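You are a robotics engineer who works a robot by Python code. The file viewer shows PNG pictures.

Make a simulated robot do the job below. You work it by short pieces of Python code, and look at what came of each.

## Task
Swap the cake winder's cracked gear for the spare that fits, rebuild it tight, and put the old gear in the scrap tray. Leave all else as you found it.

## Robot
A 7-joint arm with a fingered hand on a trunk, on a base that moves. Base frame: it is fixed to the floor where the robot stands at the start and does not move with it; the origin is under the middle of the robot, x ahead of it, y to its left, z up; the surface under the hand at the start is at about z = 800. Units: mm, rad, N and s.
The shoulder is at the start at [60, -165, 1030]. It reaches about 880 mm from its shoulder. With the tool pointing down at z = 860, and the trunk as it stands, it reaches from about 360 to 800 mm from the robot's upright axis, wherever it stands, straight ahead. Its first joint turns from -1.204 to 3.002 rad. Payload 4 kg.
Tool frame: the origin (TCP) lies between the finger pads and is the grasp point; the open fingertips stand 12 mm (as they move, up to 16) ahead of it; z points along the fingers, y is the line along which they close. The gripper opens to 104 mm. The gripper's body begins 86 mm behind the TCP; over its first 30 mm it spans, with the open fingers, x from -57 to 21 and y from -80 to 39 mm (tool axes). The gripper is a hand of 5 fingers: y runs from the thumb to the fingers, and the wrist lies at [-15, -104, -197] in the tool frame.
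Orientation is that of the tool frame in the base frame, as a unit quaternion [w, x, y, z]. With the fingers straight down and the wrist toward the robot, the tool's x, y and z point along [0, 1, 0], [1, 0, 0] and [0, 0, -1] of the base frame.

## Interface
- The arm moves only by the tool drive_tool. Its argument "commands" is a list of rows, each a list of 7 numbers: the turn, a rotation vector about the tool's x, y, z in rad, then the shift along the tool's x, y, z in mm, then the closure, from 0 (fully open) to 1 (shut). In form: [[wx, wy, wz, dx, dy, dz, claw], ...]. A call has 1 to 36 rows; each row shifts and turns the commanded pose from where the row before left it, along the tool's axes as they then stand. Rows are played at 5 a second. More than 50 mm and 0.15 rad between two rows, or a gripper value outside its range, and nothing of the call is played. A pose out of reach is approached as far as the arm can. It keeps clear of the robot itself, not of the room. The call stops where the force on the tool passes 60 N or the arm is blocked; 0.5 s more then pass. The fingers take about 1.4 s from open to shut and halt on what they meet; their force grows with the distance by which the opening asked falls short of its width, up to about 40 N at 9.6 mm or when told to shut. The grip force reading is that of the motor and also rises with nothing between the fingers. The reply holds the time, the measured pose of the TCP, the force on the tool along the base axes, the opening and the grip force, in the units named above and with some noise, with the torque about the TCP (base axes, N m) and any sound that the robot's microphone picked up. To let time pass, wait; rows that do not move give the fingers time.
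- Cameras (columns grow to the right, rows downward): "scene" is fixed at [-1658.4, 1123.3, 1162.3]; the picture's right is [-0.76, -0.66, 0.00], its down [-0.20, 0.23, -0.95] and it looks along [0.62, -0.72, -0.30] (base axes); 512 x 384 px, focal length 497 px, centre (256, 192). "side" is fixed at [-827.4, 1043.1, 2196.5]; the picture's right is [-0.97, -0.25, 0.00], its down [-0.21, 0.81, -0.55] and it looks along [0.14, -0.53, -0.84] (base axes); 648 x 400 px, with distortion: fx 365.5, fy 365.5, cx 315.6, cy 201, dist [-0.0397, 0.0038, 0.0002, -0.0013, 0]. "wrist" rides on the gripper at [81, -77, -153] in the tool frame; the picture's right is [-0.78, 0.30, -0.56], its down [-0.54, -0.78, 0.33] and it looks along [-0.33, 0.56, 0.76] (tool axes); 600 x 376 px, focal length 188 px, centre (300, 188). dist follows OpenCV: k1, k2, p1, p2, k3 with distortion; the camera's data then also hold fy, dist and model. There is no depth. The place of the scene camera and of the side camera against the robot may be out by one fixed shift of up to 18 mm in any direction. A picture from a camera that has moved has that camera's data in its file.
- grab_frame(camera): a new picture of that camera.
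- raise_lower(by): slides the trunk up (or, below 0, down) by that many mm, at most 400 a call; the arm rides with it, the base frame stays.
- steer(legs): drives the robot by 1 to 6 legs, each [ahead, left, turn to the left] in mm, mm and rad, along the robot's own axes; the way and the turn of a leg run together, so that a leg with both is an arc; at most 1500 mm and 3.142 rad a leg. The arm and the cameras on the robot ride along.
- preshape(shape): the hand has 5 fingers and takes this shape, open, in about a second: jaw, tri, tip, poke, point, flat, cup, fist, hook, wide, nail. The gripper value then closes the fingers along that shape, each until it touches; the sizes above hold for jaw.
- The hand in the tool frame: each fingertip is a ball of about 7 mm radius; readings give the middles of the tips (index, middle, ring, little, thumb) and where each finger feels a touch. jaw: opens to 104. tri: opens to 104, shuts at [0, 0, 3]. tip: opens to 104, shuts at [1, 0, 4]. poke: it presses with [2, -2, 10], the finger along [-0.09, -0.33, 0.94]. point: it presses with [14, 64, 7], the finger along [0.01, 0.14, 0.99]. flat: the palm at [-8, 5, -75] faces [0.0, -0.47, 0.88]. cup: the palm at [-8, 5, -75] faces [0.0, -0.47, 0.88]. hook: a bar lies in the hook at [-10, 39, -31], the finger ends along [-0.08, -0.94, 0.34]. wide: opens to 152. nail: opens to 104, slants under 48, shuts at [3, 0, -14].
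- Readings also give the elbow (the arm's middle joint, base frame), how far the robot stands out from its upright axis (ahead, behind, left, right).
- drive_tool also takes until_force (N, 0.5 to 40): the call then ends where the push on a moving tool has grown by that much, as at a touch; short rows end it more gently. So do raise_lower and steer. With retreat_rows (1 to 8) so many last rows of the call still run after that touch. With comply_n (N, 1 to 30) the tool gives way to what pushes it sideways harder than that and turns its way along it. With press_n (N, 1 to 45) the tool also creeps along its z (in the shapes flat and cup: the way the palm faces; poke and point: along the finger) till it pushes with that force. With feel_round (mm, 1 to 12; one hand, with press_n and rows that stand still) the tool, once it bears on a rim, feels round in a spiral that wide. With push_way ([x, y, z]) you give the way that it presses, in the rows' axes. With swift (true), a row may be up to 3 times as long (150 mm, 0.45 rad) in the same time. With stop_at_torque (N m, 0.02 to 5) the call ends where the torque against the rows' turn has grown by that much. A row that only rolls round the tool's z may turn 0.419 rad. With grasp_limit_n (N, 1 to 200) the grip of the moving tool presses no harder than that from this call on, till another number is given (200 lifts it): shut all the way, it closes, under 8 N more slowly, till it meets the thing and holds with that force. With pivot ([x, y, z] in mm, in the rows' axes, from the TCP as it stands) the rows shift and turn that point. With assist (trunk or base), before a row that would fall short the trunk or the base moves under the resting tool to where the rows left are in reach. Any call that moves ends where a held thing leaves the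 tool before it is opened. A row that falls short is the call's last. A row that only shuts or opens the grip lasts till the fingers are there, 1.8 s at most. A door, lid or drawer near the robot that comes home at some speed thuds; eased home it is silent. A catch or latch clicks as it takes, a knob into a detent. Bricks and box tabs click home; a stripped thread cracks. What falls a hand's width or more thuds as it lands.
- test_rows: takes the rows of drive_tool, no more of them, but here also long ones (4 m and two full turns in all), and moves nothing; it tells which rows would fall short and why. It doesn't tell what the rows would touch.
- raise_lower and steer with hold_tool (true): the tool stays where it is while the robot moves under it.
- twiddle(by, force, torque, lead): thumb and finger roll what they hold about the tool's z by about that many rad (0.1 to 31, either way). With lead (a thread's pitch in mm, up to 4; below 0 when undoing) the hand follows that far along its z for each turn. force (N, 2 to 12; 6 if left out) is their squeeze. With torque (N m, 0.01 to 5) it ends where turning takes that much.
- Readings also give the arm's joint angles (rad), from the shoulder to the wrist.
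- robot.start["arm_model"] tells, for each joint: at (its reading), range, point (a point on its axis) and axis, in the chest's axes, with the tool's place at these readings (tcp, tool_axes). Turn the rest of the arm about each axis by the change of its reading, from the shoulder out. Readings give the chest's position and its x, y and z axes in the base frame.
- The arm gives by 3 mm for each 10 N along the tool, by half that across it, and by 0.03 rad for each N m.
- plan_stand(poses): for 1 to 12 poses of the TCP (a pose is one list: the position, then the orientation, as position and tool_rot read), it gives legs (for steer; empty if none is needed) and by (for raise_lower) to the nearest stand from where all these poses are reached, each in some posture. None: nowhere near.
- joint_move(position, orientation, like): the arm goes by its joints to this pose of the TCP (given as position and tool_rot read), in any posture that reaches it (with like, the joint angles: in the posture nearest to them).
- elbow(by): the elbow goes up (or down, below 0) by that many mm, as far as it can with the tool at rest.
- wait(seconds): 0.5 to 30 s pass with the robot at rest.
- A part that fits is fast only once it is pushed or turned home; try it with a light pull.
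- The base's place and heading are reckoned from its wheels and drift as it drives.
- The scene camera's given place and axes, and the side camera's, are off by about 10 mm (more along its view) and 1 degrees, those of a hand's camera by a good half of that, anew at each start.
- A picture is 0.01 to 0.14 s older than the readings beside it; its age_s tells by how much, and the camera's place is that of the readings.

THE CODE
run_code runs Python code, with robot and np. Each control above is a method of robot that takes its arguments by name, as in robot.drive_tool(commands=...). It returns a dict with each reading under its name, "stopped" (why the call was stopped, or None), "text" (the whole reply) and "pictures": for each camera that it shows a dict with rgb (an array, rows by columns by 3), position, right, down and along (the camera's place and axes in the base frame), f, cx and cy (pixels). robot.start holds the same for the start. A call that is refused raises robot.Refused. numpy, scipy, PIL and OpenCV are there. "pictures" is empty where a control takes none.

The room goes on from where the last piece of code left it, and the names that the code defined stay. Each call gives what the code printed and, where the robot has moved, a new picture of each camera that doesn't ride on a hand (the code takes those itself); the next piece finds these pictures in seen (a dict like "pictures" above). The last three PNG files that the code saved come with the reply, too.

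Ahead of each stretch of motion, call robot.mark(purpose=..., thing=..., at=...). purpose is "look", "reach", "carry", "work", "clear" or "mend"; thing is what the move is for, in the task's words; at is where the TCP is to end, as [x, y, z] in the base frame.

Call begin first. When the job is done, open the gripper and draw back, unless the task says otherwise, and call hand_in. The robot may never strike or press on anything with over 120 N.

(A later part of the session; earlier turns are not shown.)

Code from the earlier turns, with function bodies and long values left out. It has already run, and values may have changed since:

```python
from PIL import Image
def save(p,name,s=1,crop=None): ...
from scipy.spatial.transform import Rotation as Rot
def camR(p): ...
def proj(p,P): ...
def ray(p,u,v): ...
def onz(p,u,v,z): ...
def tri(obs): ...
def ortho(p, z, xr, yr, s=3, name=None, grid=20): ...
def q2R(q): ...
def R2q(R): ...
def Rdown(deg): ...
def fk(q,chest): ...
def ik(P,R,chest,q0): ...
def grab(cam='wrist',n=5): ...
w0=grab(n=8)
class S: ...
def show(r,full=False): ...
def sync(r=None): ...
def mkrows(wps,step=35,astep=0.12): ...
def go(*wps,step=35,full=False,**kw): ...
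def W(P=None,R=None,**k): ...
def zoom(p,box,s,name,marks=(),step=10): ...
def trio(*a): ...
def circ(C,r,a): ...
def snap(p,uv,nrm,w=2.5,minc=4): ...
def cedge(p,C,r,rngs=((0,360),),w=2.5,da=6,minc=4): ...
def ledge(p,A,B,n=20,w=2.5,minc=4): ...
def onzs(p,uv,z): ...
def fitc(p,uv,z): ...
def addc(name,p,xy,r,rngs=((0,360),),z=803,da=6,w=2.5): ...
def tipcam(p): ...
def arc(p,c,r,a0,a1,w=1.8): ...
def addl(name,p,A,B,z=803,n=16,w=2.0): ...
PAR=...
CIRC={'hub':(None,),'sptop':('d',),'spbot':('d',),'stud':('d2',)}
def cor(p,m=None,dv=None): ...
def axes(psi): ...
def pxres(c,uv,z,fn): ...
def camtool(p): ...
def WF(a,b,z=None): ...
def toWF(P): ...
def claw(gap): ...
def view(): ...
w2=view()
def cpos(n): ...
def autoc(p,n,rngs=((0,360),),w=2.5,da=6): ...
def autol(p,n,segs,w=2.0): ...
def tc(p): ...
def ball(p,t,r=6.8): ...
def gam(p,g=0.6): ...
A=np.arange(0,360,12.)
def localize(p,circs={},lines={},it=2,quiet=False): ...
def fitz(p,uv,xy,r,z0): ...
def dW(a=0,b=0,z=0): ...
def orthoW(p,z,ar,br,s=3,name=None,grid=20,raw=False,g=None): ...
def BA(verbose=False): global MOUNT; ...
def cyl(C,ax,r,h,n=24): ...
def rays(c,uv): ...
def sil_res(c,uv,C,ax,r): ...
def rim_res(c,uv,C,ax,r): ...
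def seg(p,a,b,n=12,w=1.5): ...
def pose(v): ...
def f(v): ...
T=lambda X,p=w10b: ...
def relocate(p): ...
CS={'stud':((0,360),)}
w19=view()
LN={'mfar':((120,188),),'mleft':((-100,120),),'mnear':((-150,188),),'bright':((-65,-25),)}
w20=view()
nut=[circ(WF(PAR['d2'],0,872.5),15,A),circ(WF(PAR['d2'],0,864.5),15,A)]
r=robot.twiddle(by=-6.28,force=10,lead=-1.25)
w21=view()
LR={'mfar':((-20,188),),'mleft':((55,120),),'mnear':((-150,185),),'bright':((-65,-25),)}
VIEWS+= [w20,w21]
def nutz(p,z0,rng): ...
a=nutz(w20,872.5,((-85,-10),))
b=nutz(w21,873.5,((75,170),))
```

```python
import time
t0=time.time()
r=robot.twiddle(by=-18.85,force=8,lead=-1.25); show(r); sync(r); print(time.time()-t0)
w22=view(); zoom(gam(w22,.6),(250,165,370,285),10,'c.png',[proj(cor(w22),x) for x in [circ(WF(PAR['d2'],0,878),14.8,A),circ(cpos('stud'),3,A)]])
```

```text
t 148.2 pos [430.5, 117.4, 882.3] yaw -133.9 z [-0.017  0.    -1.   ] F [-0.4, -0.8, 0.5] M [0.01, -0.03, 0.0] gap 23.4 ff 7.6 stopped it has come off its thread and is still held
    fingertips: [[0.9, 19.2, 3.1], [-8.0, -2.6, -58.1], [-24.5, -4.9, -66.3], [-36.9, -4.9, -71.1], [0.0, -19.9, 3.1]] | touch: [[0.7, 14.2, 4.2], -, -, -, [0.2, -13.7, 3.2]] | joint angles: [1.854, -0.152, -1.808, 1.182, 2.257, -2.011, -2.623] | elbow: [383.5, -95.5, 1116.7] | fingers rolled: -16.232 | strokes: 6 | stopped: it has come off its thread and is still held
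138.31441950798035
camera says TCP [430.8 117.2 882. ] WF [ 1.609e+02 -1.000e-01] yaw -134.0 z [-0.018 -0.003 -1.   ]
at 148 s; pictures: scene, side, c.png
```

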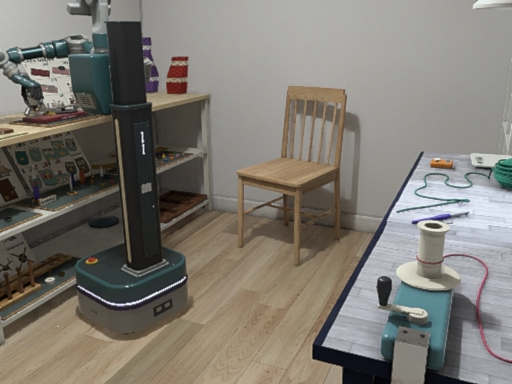

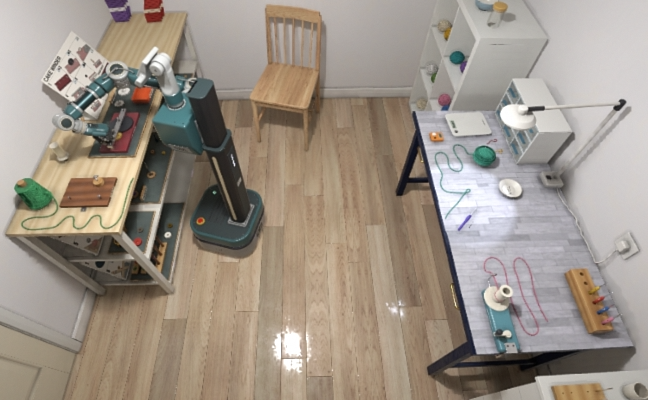

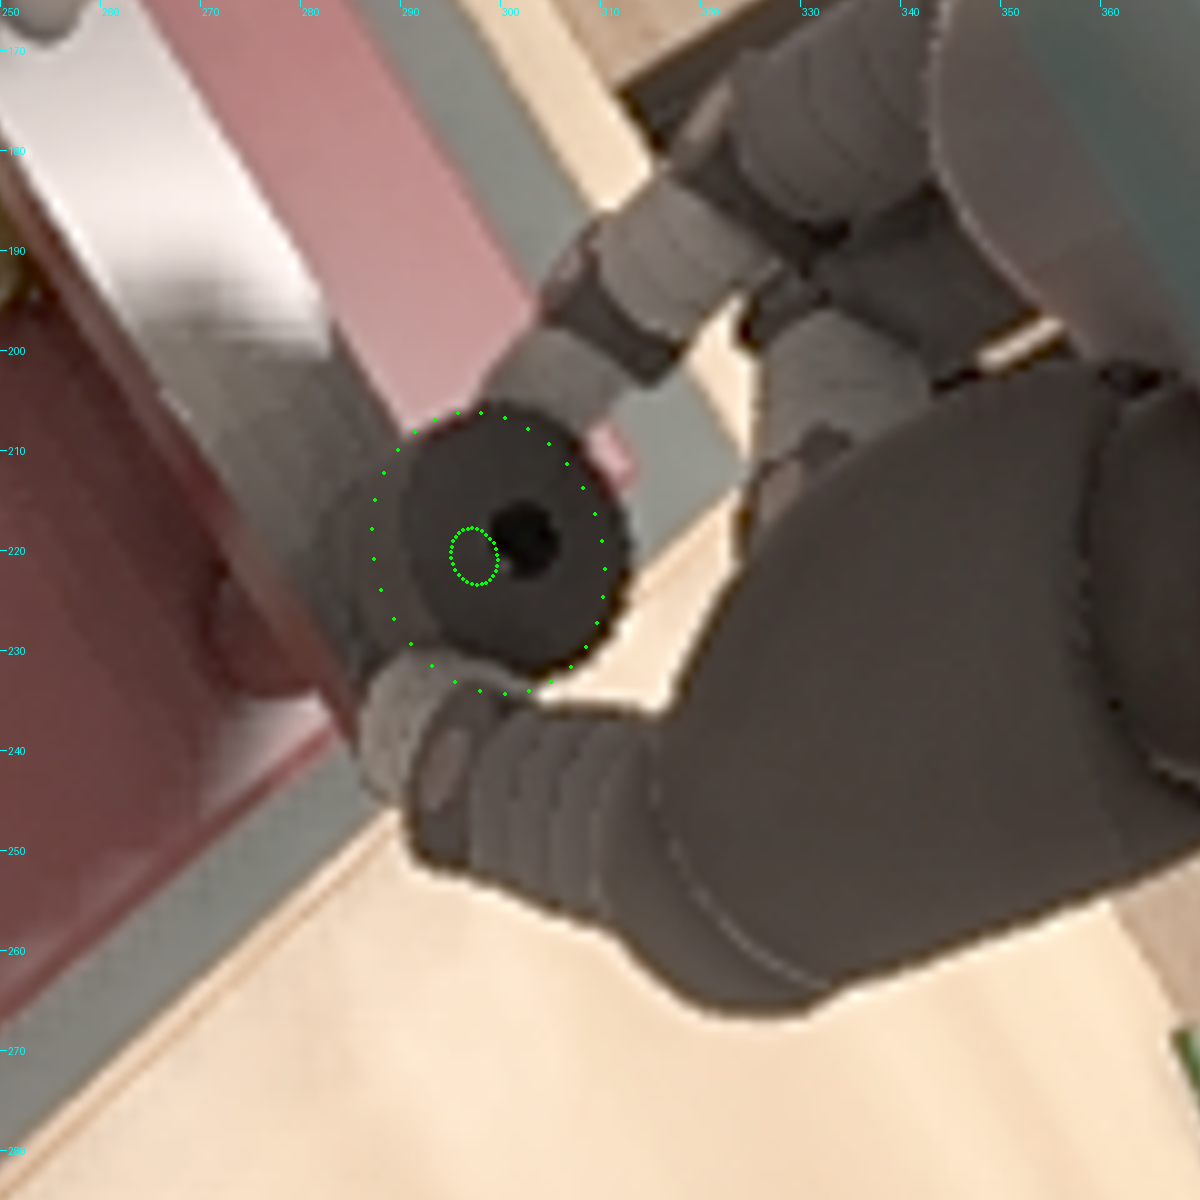

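```python
S.claw=1.0; S.P=(w22['tP']+w22['rP'])/2; S.R=w22['tR'].copy()
R0=Rdown(PAR['psi']); NP=(160,101)
wps=[W(S.P+[0,0,16],n=3)]
for k,y in enumerate(np.linspace(226,PAR['psi'],7)[1:]):
    f=(k+1)/6; wps.append(W(WF(160.5,NP[1]*f,[903,905,900,888,865,836][k]),Rdown(y)))
rows,_,_,_=mkrows(wps); print(len(rows))
def mkrows(wps,step=35,astep=0.14):
    rows=[]; P,R,c=S.P.copy(),S.R.copy(),S.claw
    for wp in wps:
        P1=P if wp.get('P') is None else np.array(wp['P'],float); R1=R if wp.get('R') is None else wp['R']; c1=wp.get('c',c)
        rv=Rot.from_matrix(R.T@R1).as_rotvec()
        n=wp.get('n') or max(1,int(np.ceil(max(np.linalg.norm(P1-P)/wp.get('step',step),np.linalg.norm(rv)/astep))))
        Pp,Rp=P,R
        for i in range(1,n+1):
            Pi=P+(P1-P)*i/n; Ri=R@Rot.from_rotvec(rv*i/n).as_matrix()
            rows.append([float(v) for v in np.r_[Rot.from_matrix(Rp.T@Ri).as_rotvec(),Rp.T@(Pi-Pp),c+(c1-c)*i/n]]); Pp,Rp=Pi,Ri
        P,R,c=P1,R1,c1
    return rows,P,R,c
rows,_,_,_=mkrows(wps); print(len(rows)); print(robot.test_rows(commands=rows)['text'])
```

```text
39
33
every row is in reach
fingertips at the last pose, as now bent (base frame): [[546.0, 152.0, 832.0], [527.0, 137.0, 894.0], [530.0, 120.0, 902.0], [533.0, 109.0, 907.0], [508.0, 140.0, 833.0]]
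at 148 s; pictures: scene, side
```

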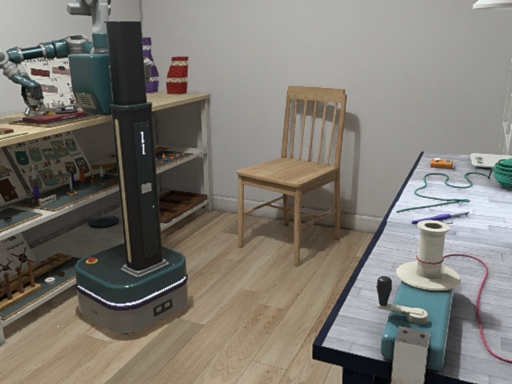

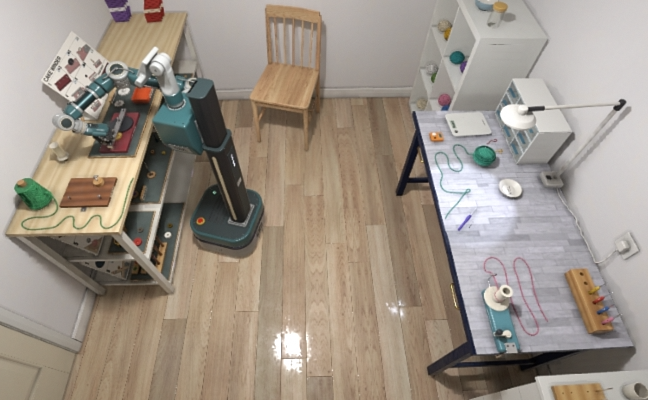

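```python
NP=(243,20)
robot.mark(purpose='carry',thing='the thumb nut, to the free bench left of the mat',at=list(WF(*NP,815)))
wps=[W(S.P+[0,0,16],n=3)]
for k,y in enumerate(np.linspace(226,PAR['psi'],7)[1:]):
    f=[.15,.35,.6,.85,1,1][k]; wps.append(W(WF(160.5+(NP[0]-160.5)*f,NP[1]*f,[903,905,900,888,860,828][k]),Rdown(y)))
rows,_,_,_=mkrows(wps); t=robot.test_rows(commands=rows)['text']; print(len(rows),t[:200])
assert t.startswith('every row')
go(*wps,grasp_limit_n=8)
w23=view(); zoom(gam(w23,.6),(250,165,370,285),10,'c.png')
```

```text
33 every row is in reach
fingertips at the last pose, as now bent (base frame): [[445.0, 209.0, 824.0], [426.0, 194.0, 886.0], [429.0, 177.0, 894.0], [432.0, 166.0, 899.0], [408.0, 197.0, 825.0]]
t 155.8 pos [427.7, 202.5, 827.9] yaw 16.1 z [-0.001  0.006 -1.   ] F [0.0, 0.1, 0.8] M [-0.01, 0.0, 0.01] gap 23.4 ff 7.5 stopped None
    fingertips: [[0.9, 19.2, 3.1], [-8.0, -2.6, -58.1], [-24.5, -4.9, -66.3], [-36.9, -4.9, -71.1], [0.0, -19.9, 3.1]] | touch: [[1.8, 14.6, 3.5], -, -, -, [-0.6, -14.4, 3.3]] | joint angles: [2.208, -0.145, -2.079, 1.885, 1.309, -0.937, 1.897] | elbow: [336.2, -98.0, 1216.5] | joints allow a turn about the tool's z of: [1.571, -0.873]
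camera says TCP [429.3 202.6 828.1] WF [243.4  22. ] yaw 16.05 z [-0.     0.002 -1.   ]
at 156 s; pictures: scene, side, c.png
```

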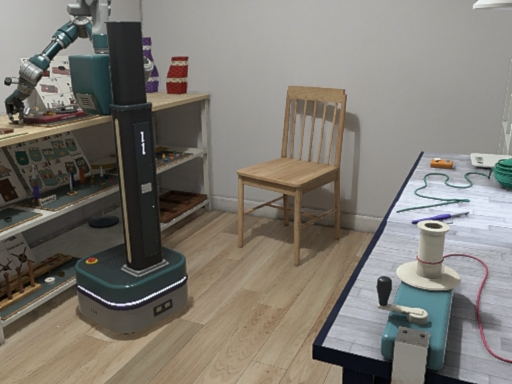

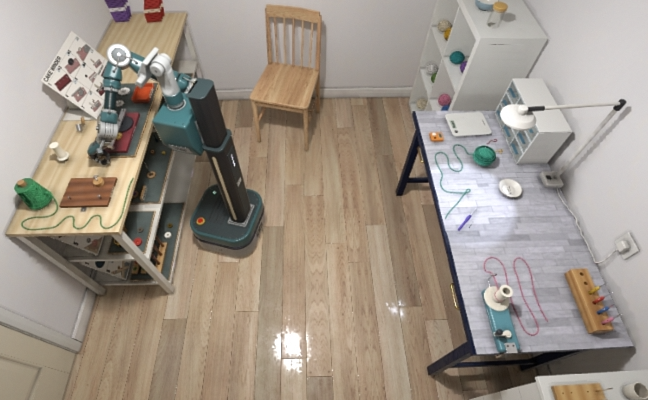

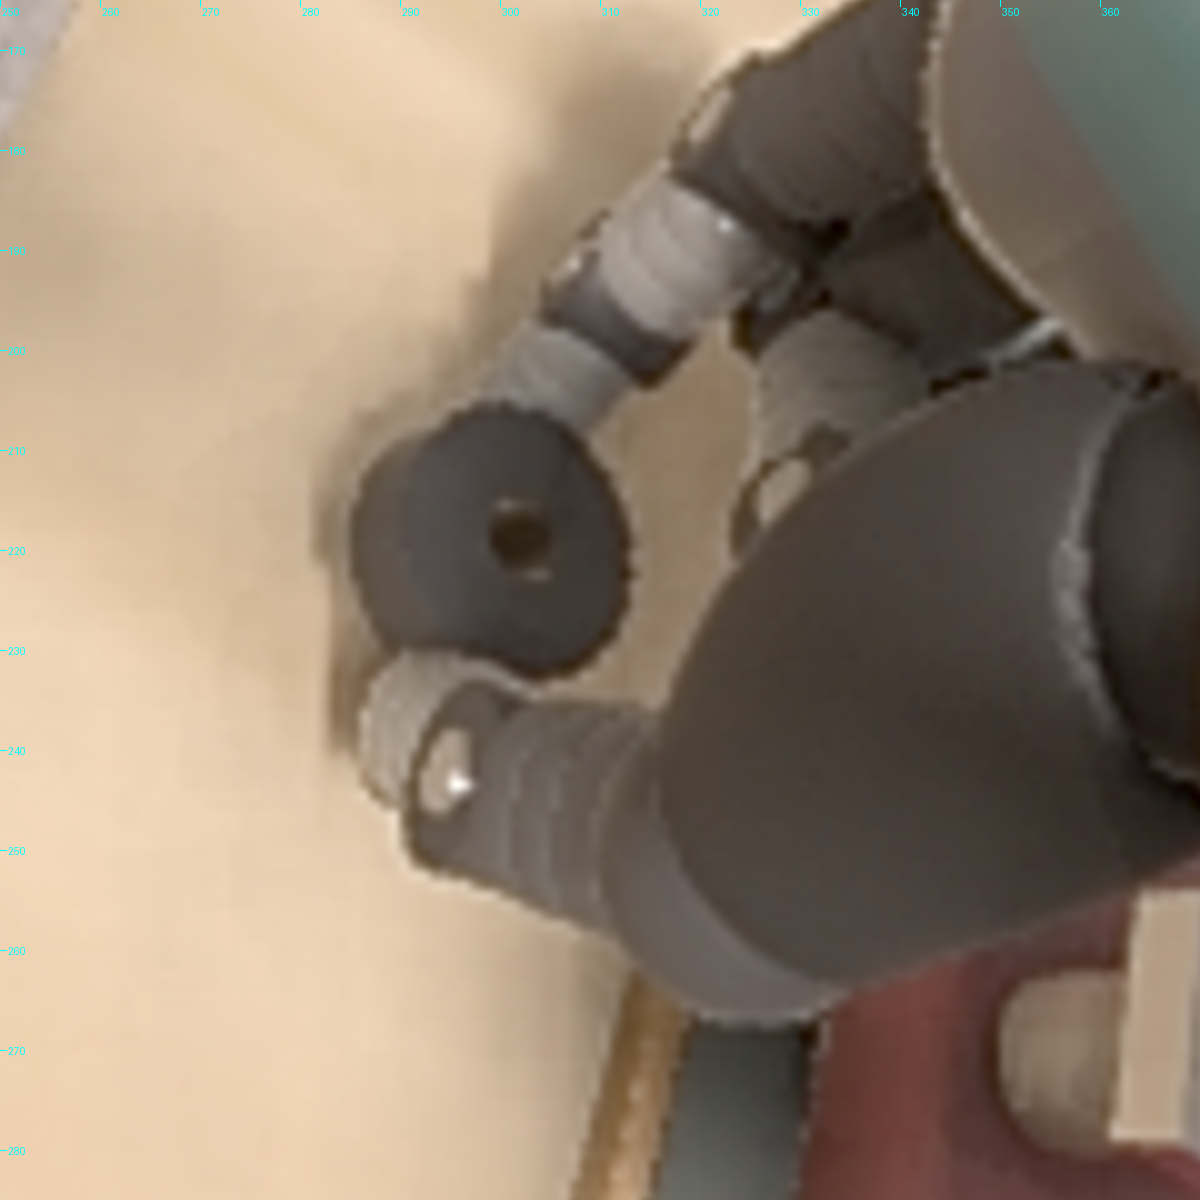

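```python
r=go(W(S.P+[0,0,-19],n=10),until_force=2.5)
w24=view()
if r['stopped']:
    PK_nut=dict(P=S.P.copy(),R=S.R.copy(),view=w24,read=S.last)
    robot.mark(purpose='clear',thing='let go of the thumb nut',at=list(S.P+[0,0,60]))
    go(W(c=0.72,n=1),W(c=0.58,n=1))
w25=view(); zoom(gam(w25,.6),(250,165,370,285),8,'c.png')
```

```text
t 158.4 pos [428.3, 203.4, 812.7] yaw 16.1 z [ 0.005 -0.004 -1.   ] F [0.4, -0.1, 1.7] M [0.01, -0.01, -0.04] gap 22.5 ff 7.8 stopped stopped in row 10: the force on the tool changed by as much as was asked; the commanded pose now lies on the row's line, as far along as the tool got
    fingertips: [[0.9, 19.2, 3.1], [-8.0, -2.6, -58.1], [-24.4, -4.0, -66.1], [-36.9, -4.9, -71.1], [0.0, -19.9, 3.1]] | touch: [[0.6, 14.2, 4.2], -, -, -, [-1.0, -15.6, 3.0]] | joint angles: [1.941, -0.059, -1.927, 1.88, 1.131, -1.194, 1.824] | elbow: [377.0, -122.8, 1145.1] | joints allow a turn about the tool's z of: [1.571, -3.491] | stopped in row 10: the force on the tool changed by as much as was asked; the commanded pose now lies on the row's line, as far along as the tool got
camera says TCP [428.7 203.2 813.1] WF [244.2  21.7] yaw 16.01 z [ 0.003 -0.002 -1.   ]
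t 160.7 pos [428.3, 203.2, 812.3] yaw 16.1 z [ 0.005 -0.004 -1.   ] F [0.3, -0.1, 0.5] M [-0.01, 0.01, -0.03] gap 44.6 ff 0.1 stopped None
    mean force: [0.03, 0.05, 0.66] | fingertips: [[-0.1, 29.4, 3.5], [-9.0, -4.4, -47.3], [-25.7, -7.0, -56.0], [-37.2, -8.0, -62.4], [-0.1, -30.1, 1.1]] | joint angles: [1.941, -0.059, -1.927, 1.88, 1.129, -1.194, 1.824] | elbow: [377.0, -122.8, 1145.1] | joints allow a turn about the tool's z of: [1.571, -3.491]
camera says TCP [428.7 203.  812.7] WF [244.   21.7] yaw 16.01 z [ 0.003 -0.003 -1.   ]
at 161 s; pictures: scene, side, c.png
```

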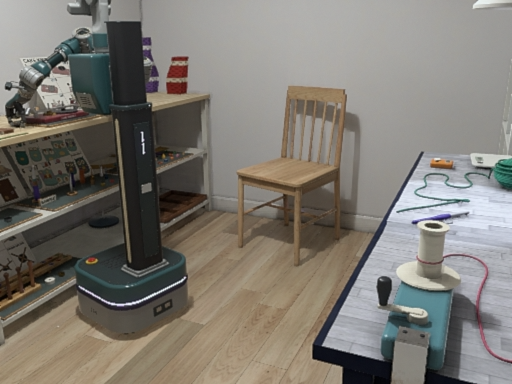

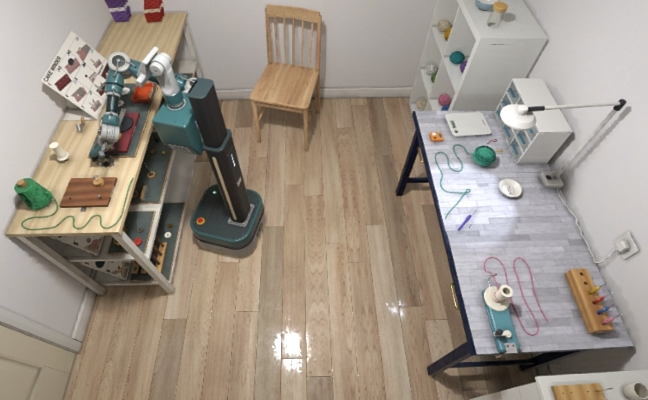

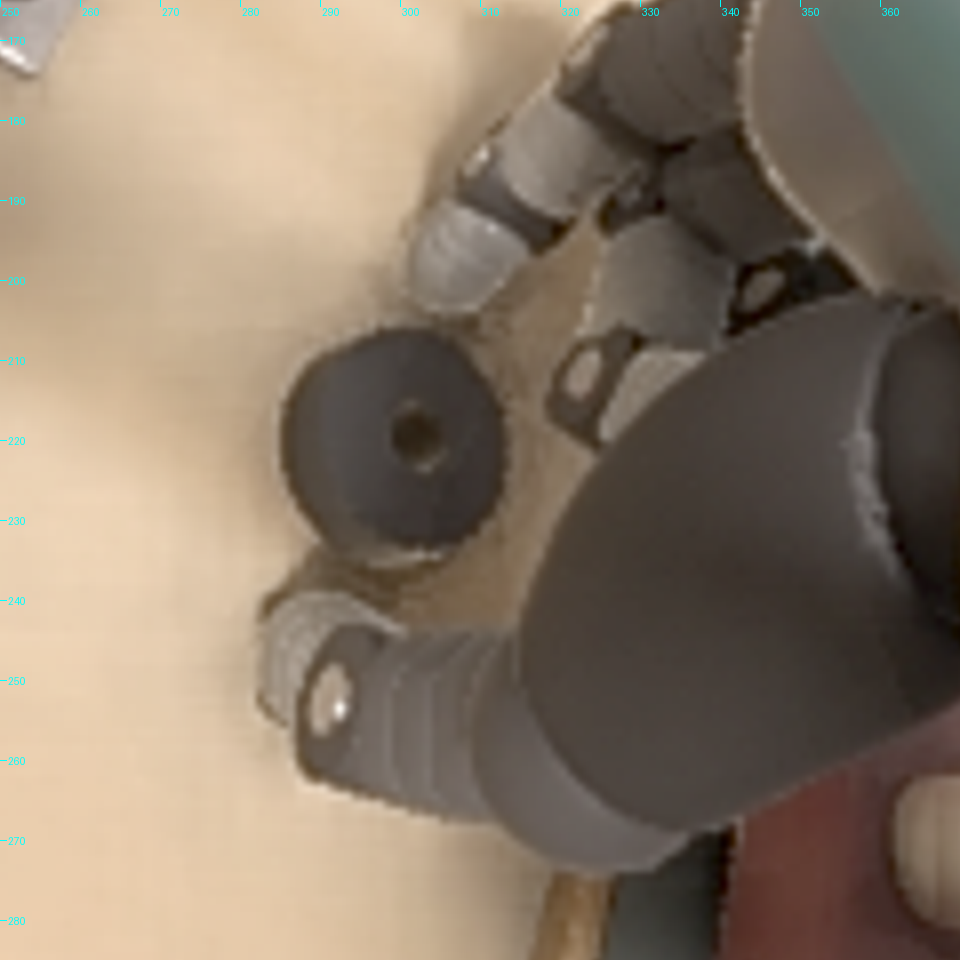

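```python
def barpts(z=858.5,a0=-89,a1=173.5,w=12,t=6):
    As=np.linspace(a0,a1,34)
    return np.array([WF(a,b,zz) for a in As for b in (-w,w) for zz in (z,z-t)]+[WF(a,b,zz) for a in (a0,a1) for b in np.linspace(-w,w,5) for zz in (z,z-t)])
def pin(a,r,z0,z1): return np.vstack([circ(WF(a,0,z0),r,A[::2]),circ(WF(a,0,z1),r,A[::2])])
pins=np.vstack([pin(0,4,858.5,882),pin(PAR['d'],4,858.5,882),pin(-76,4,858.5,868)])
zoom(gam(w21,.7),(0,20,160,160),9,'a.png',[proj(cor(w21),barpts()),proj(cor(w21),pins)])
zoom(gam(w21,.7),(180,140,340,260),9,'b.png',[proj(cor(w21),barpts()),proj(cor(w21),pins)])
zoom(gam(w0,.7),(160,190,270,260),12,'c.png',[proj(cor(w0),barpts()),proj(cor(w0),pins[-30:])])
```

```text
at 161 s; pictures: a.png, b.png, c.png
```

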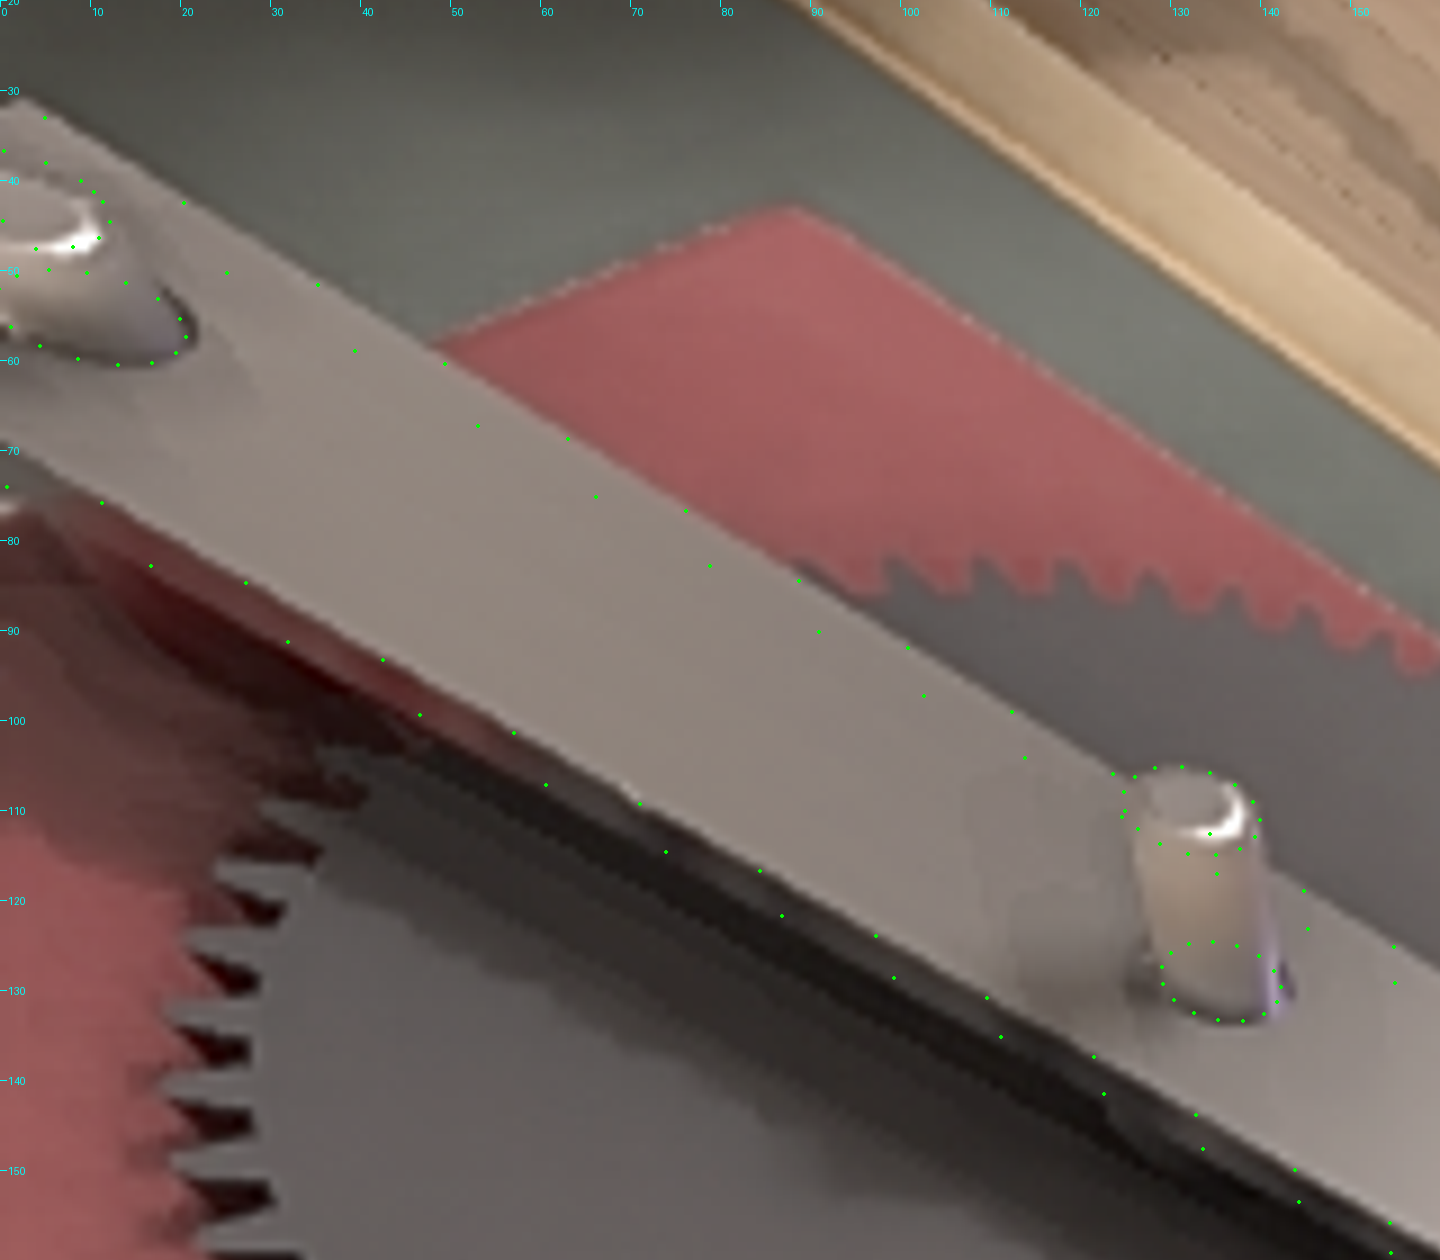

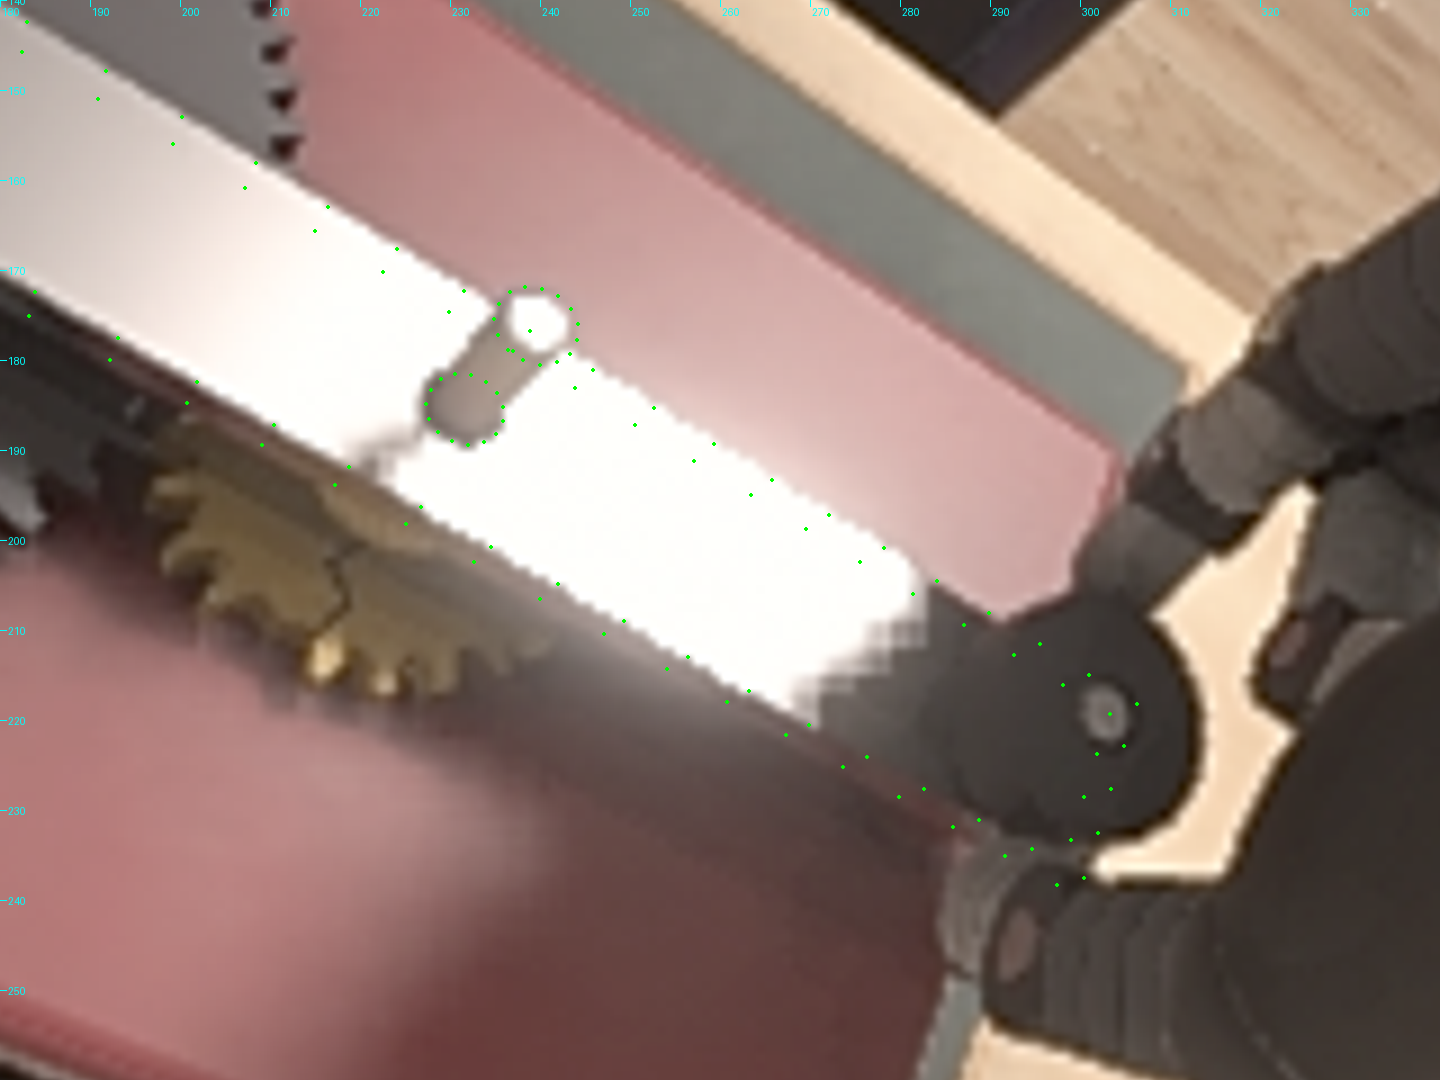

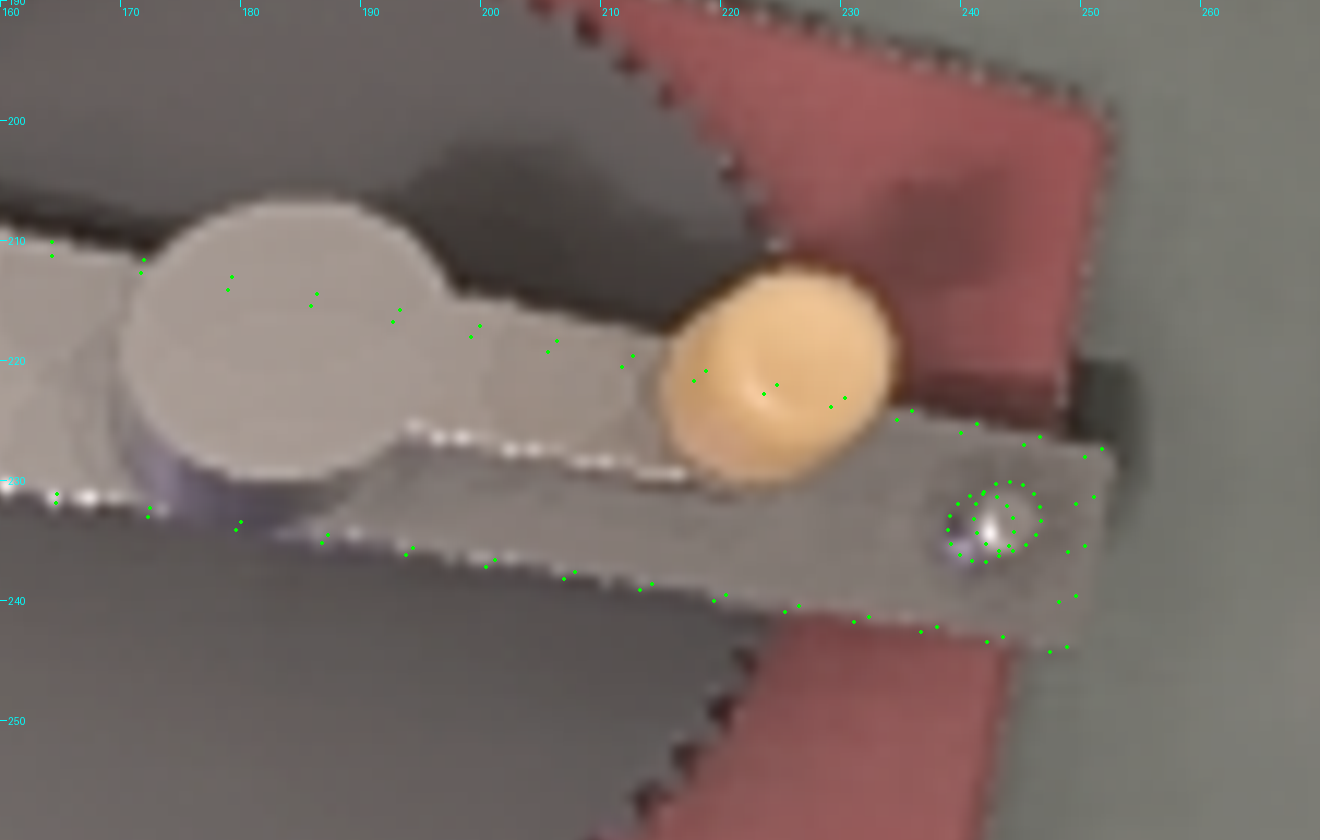

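```python
S.P=(w25['tP']+w25['rP'])/2; S.R=w25['tR'].copy()
go(W(S.P+[0,0,35],n=2))
robot.mark(purpose='reach',thing="the winder's bar",at=list(WF(44,0,859)))
go(W(WF(225,16,895),R0),W(WF(160,8,912)),W(WF(70,0,912)),W(WF(44,0,898),n=1),step=38)
show(robot.preshape(shape='tri')); S.claw=0
CIRC['ax1']=('d',); PAR.update(ax1_z=882.,ax1_r=3.0)
LB={'bleft':((-62,-20),(30,62)),'mfar':((60,188),),'mleft':((-60,120),),'mnear':((-150,150),),'bright':((-65,-30),)}
w26=view(); localize(w26,CS,LB)
S.P=w26['lP'].copy(); S.R=w26['lR'].copy()
go(W(WF(44,0,859),R0,c=0.62),W(n=1),step=11)
w27=view(); localize(w27,CS,LB)
zoom(gam(w27,.7),(150,120,400,310),6,'c.png',[proj(cor(w27),barpts())]+[ball(w27,w27['tips'][i]) for i in (0,1,4)])
```

```text
t 161.6 pos [427.2, 201.0, 849.0] yaw 16.1 z [ 0.005 -0.004 -1.   ] F [0.6, -0.6, -0.2] M [0.02, -0.02, 0.01] gap 43.2 ff 0.0 stopped None
    fingertips: [[-0.1, 29.4, 3.5], [-9.0, -4.4, -47.3], [-24.3, -7.2, -54.7], [-37.2, -8.0, -62.4], [0.5, -30.2, 2.7]] | joint angles: [1.948, -0.016, -1.822, 1.885, 1.183, -1.272, 1.744] | elbow: [379.4, -139.0, 1149.3] | joints allow a turn about the tool's z of: [1.571, -3.491]
t 163.6 pos [462.7, 1.7, 897.6] yaw 16.1 z [-0.004  0.005 -1.   ] F [-0.1, -0.1, 0.4] M [-0.03, 0.05, -0.02] gap 43.2 ff 0.1 stopped None
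    fingertips: [[-0.1, 29.4, 3.5], [-9.0, -4.4, -47.3], [-24.3, -7.2, -54.7], [-36.2, -8.1, -61.7], [0.5, -30.2, 2.7]] | joint angles: [2.025, 0.637, -1.829, 2.197, 1.234, -1.196, 1.389] | elbow: [317.2, -351.4, 1151.0] | joints allow a turn about the tool's z of: [2.443, -3.84]
t 164.5 pos [462.6, 1.6, 897.2] yaw 16.2 z [-0.002  0.004 -1.   ] F [0.3, 0.1, -0.5] M [0.0, 0.01, 0.01] gap 98.6 ff 0.2 stopped None
    fingertips: [[8.1, 57.1, 2.8], [-9.0, 53.6, 4.5], [-24.3, -7.2, -54.7], [-36.5, -8.1, -61.8], [-0.1, -58.7, 1.9]] | joint angles: [2.025, 0.639, -1.831, 2.199, 1.232, -1.196, 1.389] | elbow: [318.8, -349.6, 1150.1]
camera says TCP [463.8   2.9 895.6] WF [42.   0.1] yaw 16.11 z [-0.002  0.005 -1.   ]
dv [ 0.3 -0.4 -0.3 -0.6 -1.   0.1] med res 0.25 TCP WF [41.2 -0.8] 895.7 reading WF [41.  -1.4] 897.2
t 166.7 pos [462.0, 7.1, 861.1] yaw 16.1 z [ 0.002 -0.001 -1.   ] F [-0.2, 0.5, 0.8] M [0.0, 0.03, 0.02] gap 39.5 ff 0.1 stopped None
    fingertips: [[7.0, 26.9, 4.1], [-9.4, 27.1, 3.9], [-24.3, -7.2, -54.7], [-36.5, -8.1, -61.8], [-0.2, -28.6, 3.4]] | joint angles: [1.962, 0.607, -1.883, 2.213, 1.115, -1.18, 1.466] | elbow: [327.7, -344.7, 1135.8] | joints allow a turn about the tool's z of: [2.443, -4.014]
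camera says TCP [463.7   7.9 861.4] WF [46.8  1.3] yaw 16.04 z [-0.    -0.003 -1.   ]
dv [ 1.1 -1.6 -0.2 -1.2 -0.9 -1.2] med res 0.24 TCP WF [46.2 -0.1] 860.1 reading WF [46.5 -0.5] 861.1
at 167 s; pictures: scene, side, c.png
```

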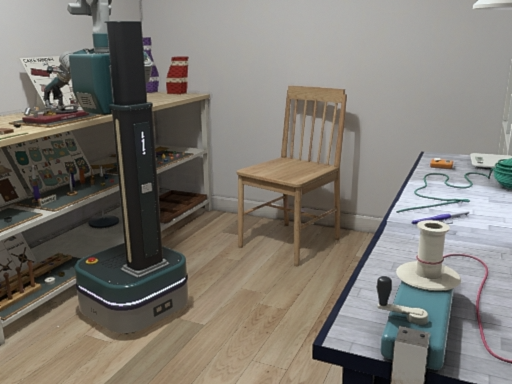

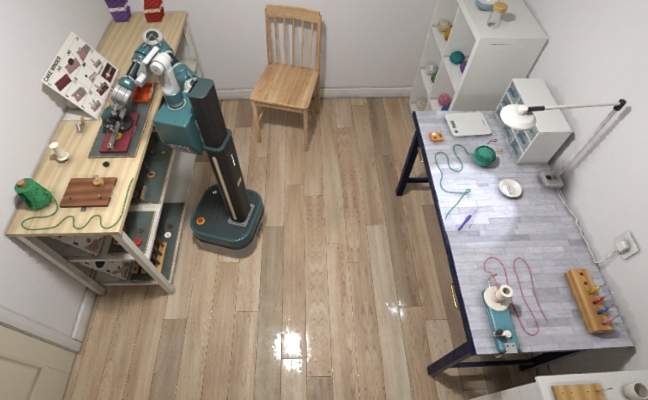

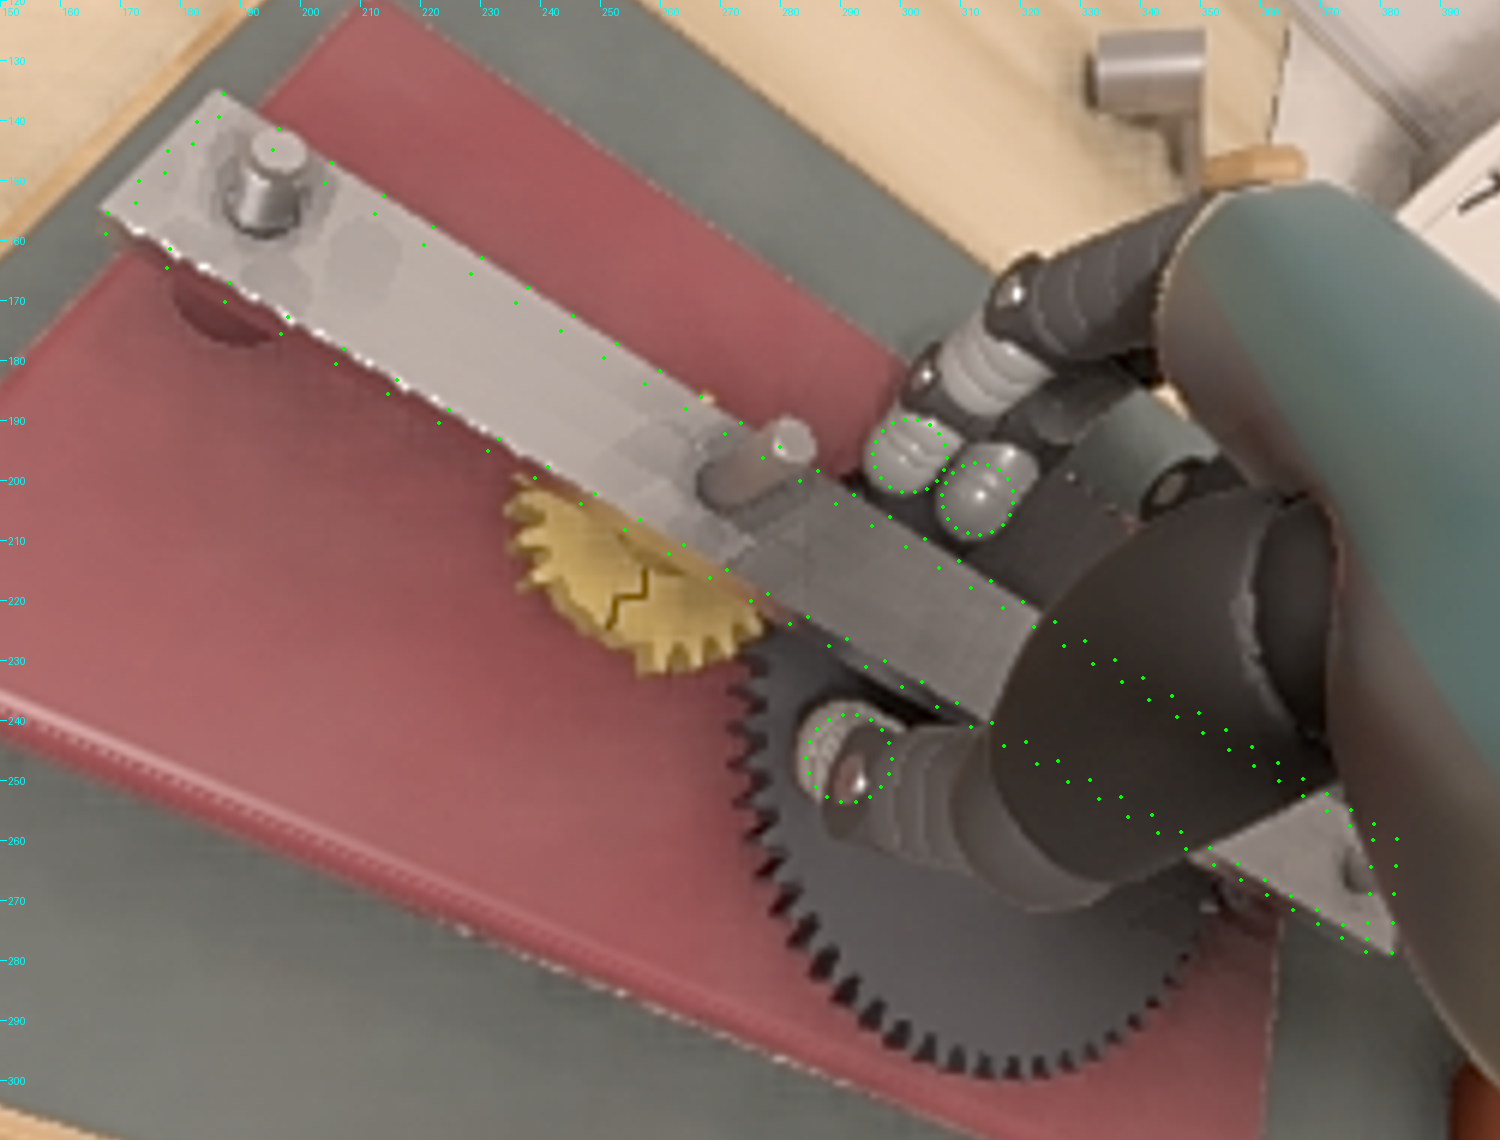

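```python
import re,ast
def cmdpose():
    t=robot.test_rows(commands=[[0,0,0,0,0,0,S.claw]])['text']; tp=np.array(ast.literal_eval(t.split('(base frame): ')[1].split('\n')[0]))
    return (tp-np.array(S.last['fingertips'])@S.R.T).mean(0)
for i in range(3):
    c=cmdpose(); print(toWF(c).round(1),c[2].round(1))
print('tracked',toWF(S.P).round(1),S.P[2])
print(robot.test_rows(commands=[[0,0,0,0,0,0,S.claw]]).keys())
```

```text
[46.5 -0.8] 860.6
[46.5 -0.8] 860.6
[46.5 -0.8] 860.6
tracked [44. -0.] 859.0
dict_keys(['stopped', 'text', 'every row is in reach', 'fingertips at the last pose, as now bent (base frame)', 'pictures'])
at 167 s; pictures: scene, side
```

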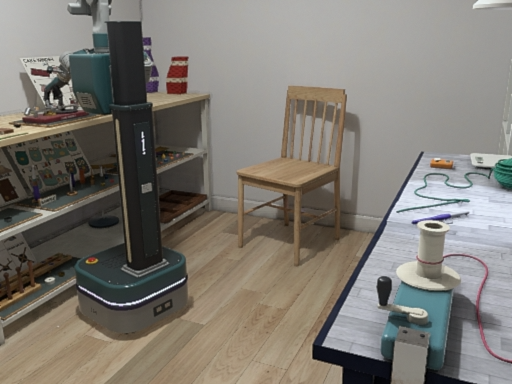

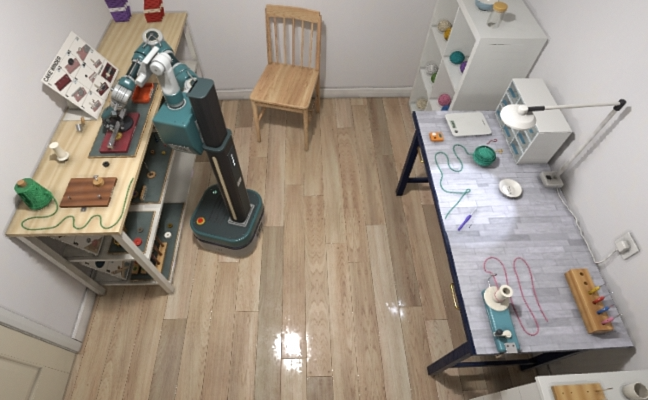

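```python
S.P=cmdpose()
go(W(WF(44.5,0,859.2),c=0.68,n=1))
go(W(c=1.0,n=1),W(n=2),grasp_limit_n=16)
w28=view(); localize(w28,CS,LB)
G_bar=dict(P=S.P.copy(),R=S.R.copy(),view=w28,read=S.last)
robot.mark(purpose='work',thing='lift the bar off its pins',at=list(S.P+[0,0,42]))
go(W(S.P+[0,0,8],n=3),W(S.P+[0,0,42],n=6),until_force=12)
w29=view(); localize(w29,CS,LB)
zoom(gam(w28,.7),(150,120,400,310),5,'b.png',[proj(cor(w28),barpts())]); zoom(gam(w29,.7),(150,120,400,310),5,'c.png',[proj(cor(w28),barpts())])
```

```text
t 167.4 pos [462.5, 4.7, 859.5] yaw 16.1 z [ 0.002 -0.001 -1.   ] F [-0.6, -0.6, -0.9] M [0.01, 0.01, 0.01] gap 34.9 ff 4.8 stopped None
    fingertips: [[7.8, 23.8, 5.0], [-8.6, 24.1, 4.8], [-25.7, -7.3, -56.0], [-36.8, -8.1, -61.9], [-0.2, -23.1, 3.7]] | joint angles: [1.958, 0.616, -1.887, 2.215, 1.11, -1.176, 1.461] | elbow: [331.1, -344.6, 1134.0] | joints allow a turn about the tool's z of: [2.443, -4.014]
t 169.2 pos [462.6, 4.7, 859.2] yaw 16.1 z [ 0.002 -0.001 -1.   ] F [-2.1, -0.9, 0.3] M [0.03, 0.01, 0.03] gap 19.6 ff 15.8 stopped None
    mean force: [-0.61, -0.33, 0.29] | fingertips: [[10.0, 16.9, 3.8], [-9.3, 16.8, 2.9], [-25.4, -7.5, -62.5], [-35.2, -7.7, -67.7], [-0.2, -15.6, 3.1]] | touch: [[9.0, 13.0, 4.2], [-7.9, 13.3, 3.2], -, -, [-0.3, -11.9, 2.7]] | joint angles: [1.958, 0.616, -1.887, 2.213, 1.108, -1.176, 1.461] | elbow: [329.1, -346.8, 1134.9] | joints allow a turn about the tool's z of: [2.443, -4.014]
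camera says TCP [464.3   4.3 858.5] WF [43.1  0.9] yaw 16.03 z [ 0.001 -0.003 -1.   ]
dv [ 1.7 -1.5  0.6 -0.7 -0.  -0.3] med res 0.27 TCP WF [43.3  0.2] 858.2 reading WF [44.  -0.6] 859.2
t 171.6 pos [463.6, 5.2, 901.3] yaw 16.0 z [ 0.    -0.003 -1.   ] F [-0.5, -0.1, -1.4] M [0.01, -0.02, 0.01] gap 19.5 ff 15.7 stopped None
    fingertips: [[10.0, 16.9, 3.8], [-9.3, 16.8, 2.9], [-24.7, -4.3, -65.8], [-37.7, -6.4, -70.8], [-0.2, -15.6, 3.1]] | touch: [[9.2, 12.6, 3.7], [-8.9, 14.2, 3.5], -, -, [1.0, -11.4, 2.8]] | joint angles: [2.026, 0.628, -1.817, 2.192, 1.241, -1.211, 1.388] | elbow: [320.0, -348.7, 1149.1] | joints allow a turn about the tool's z of: [2.443, -3.84]
camera says TCP [463.7   5.5 901.1] WF [44.5  0.7] yaw 16.04 z [-0.001 -0.002 -1.   ]
dv [ 0.6  4.1 -0.5  0.5 -1.4 -0.1] med res 0.4 TCP WF [43.   0.7] 901.0 reading WF [44.2  0.5] 901.3
at 172 s; pictures: scene, side, b.png, c.png
```

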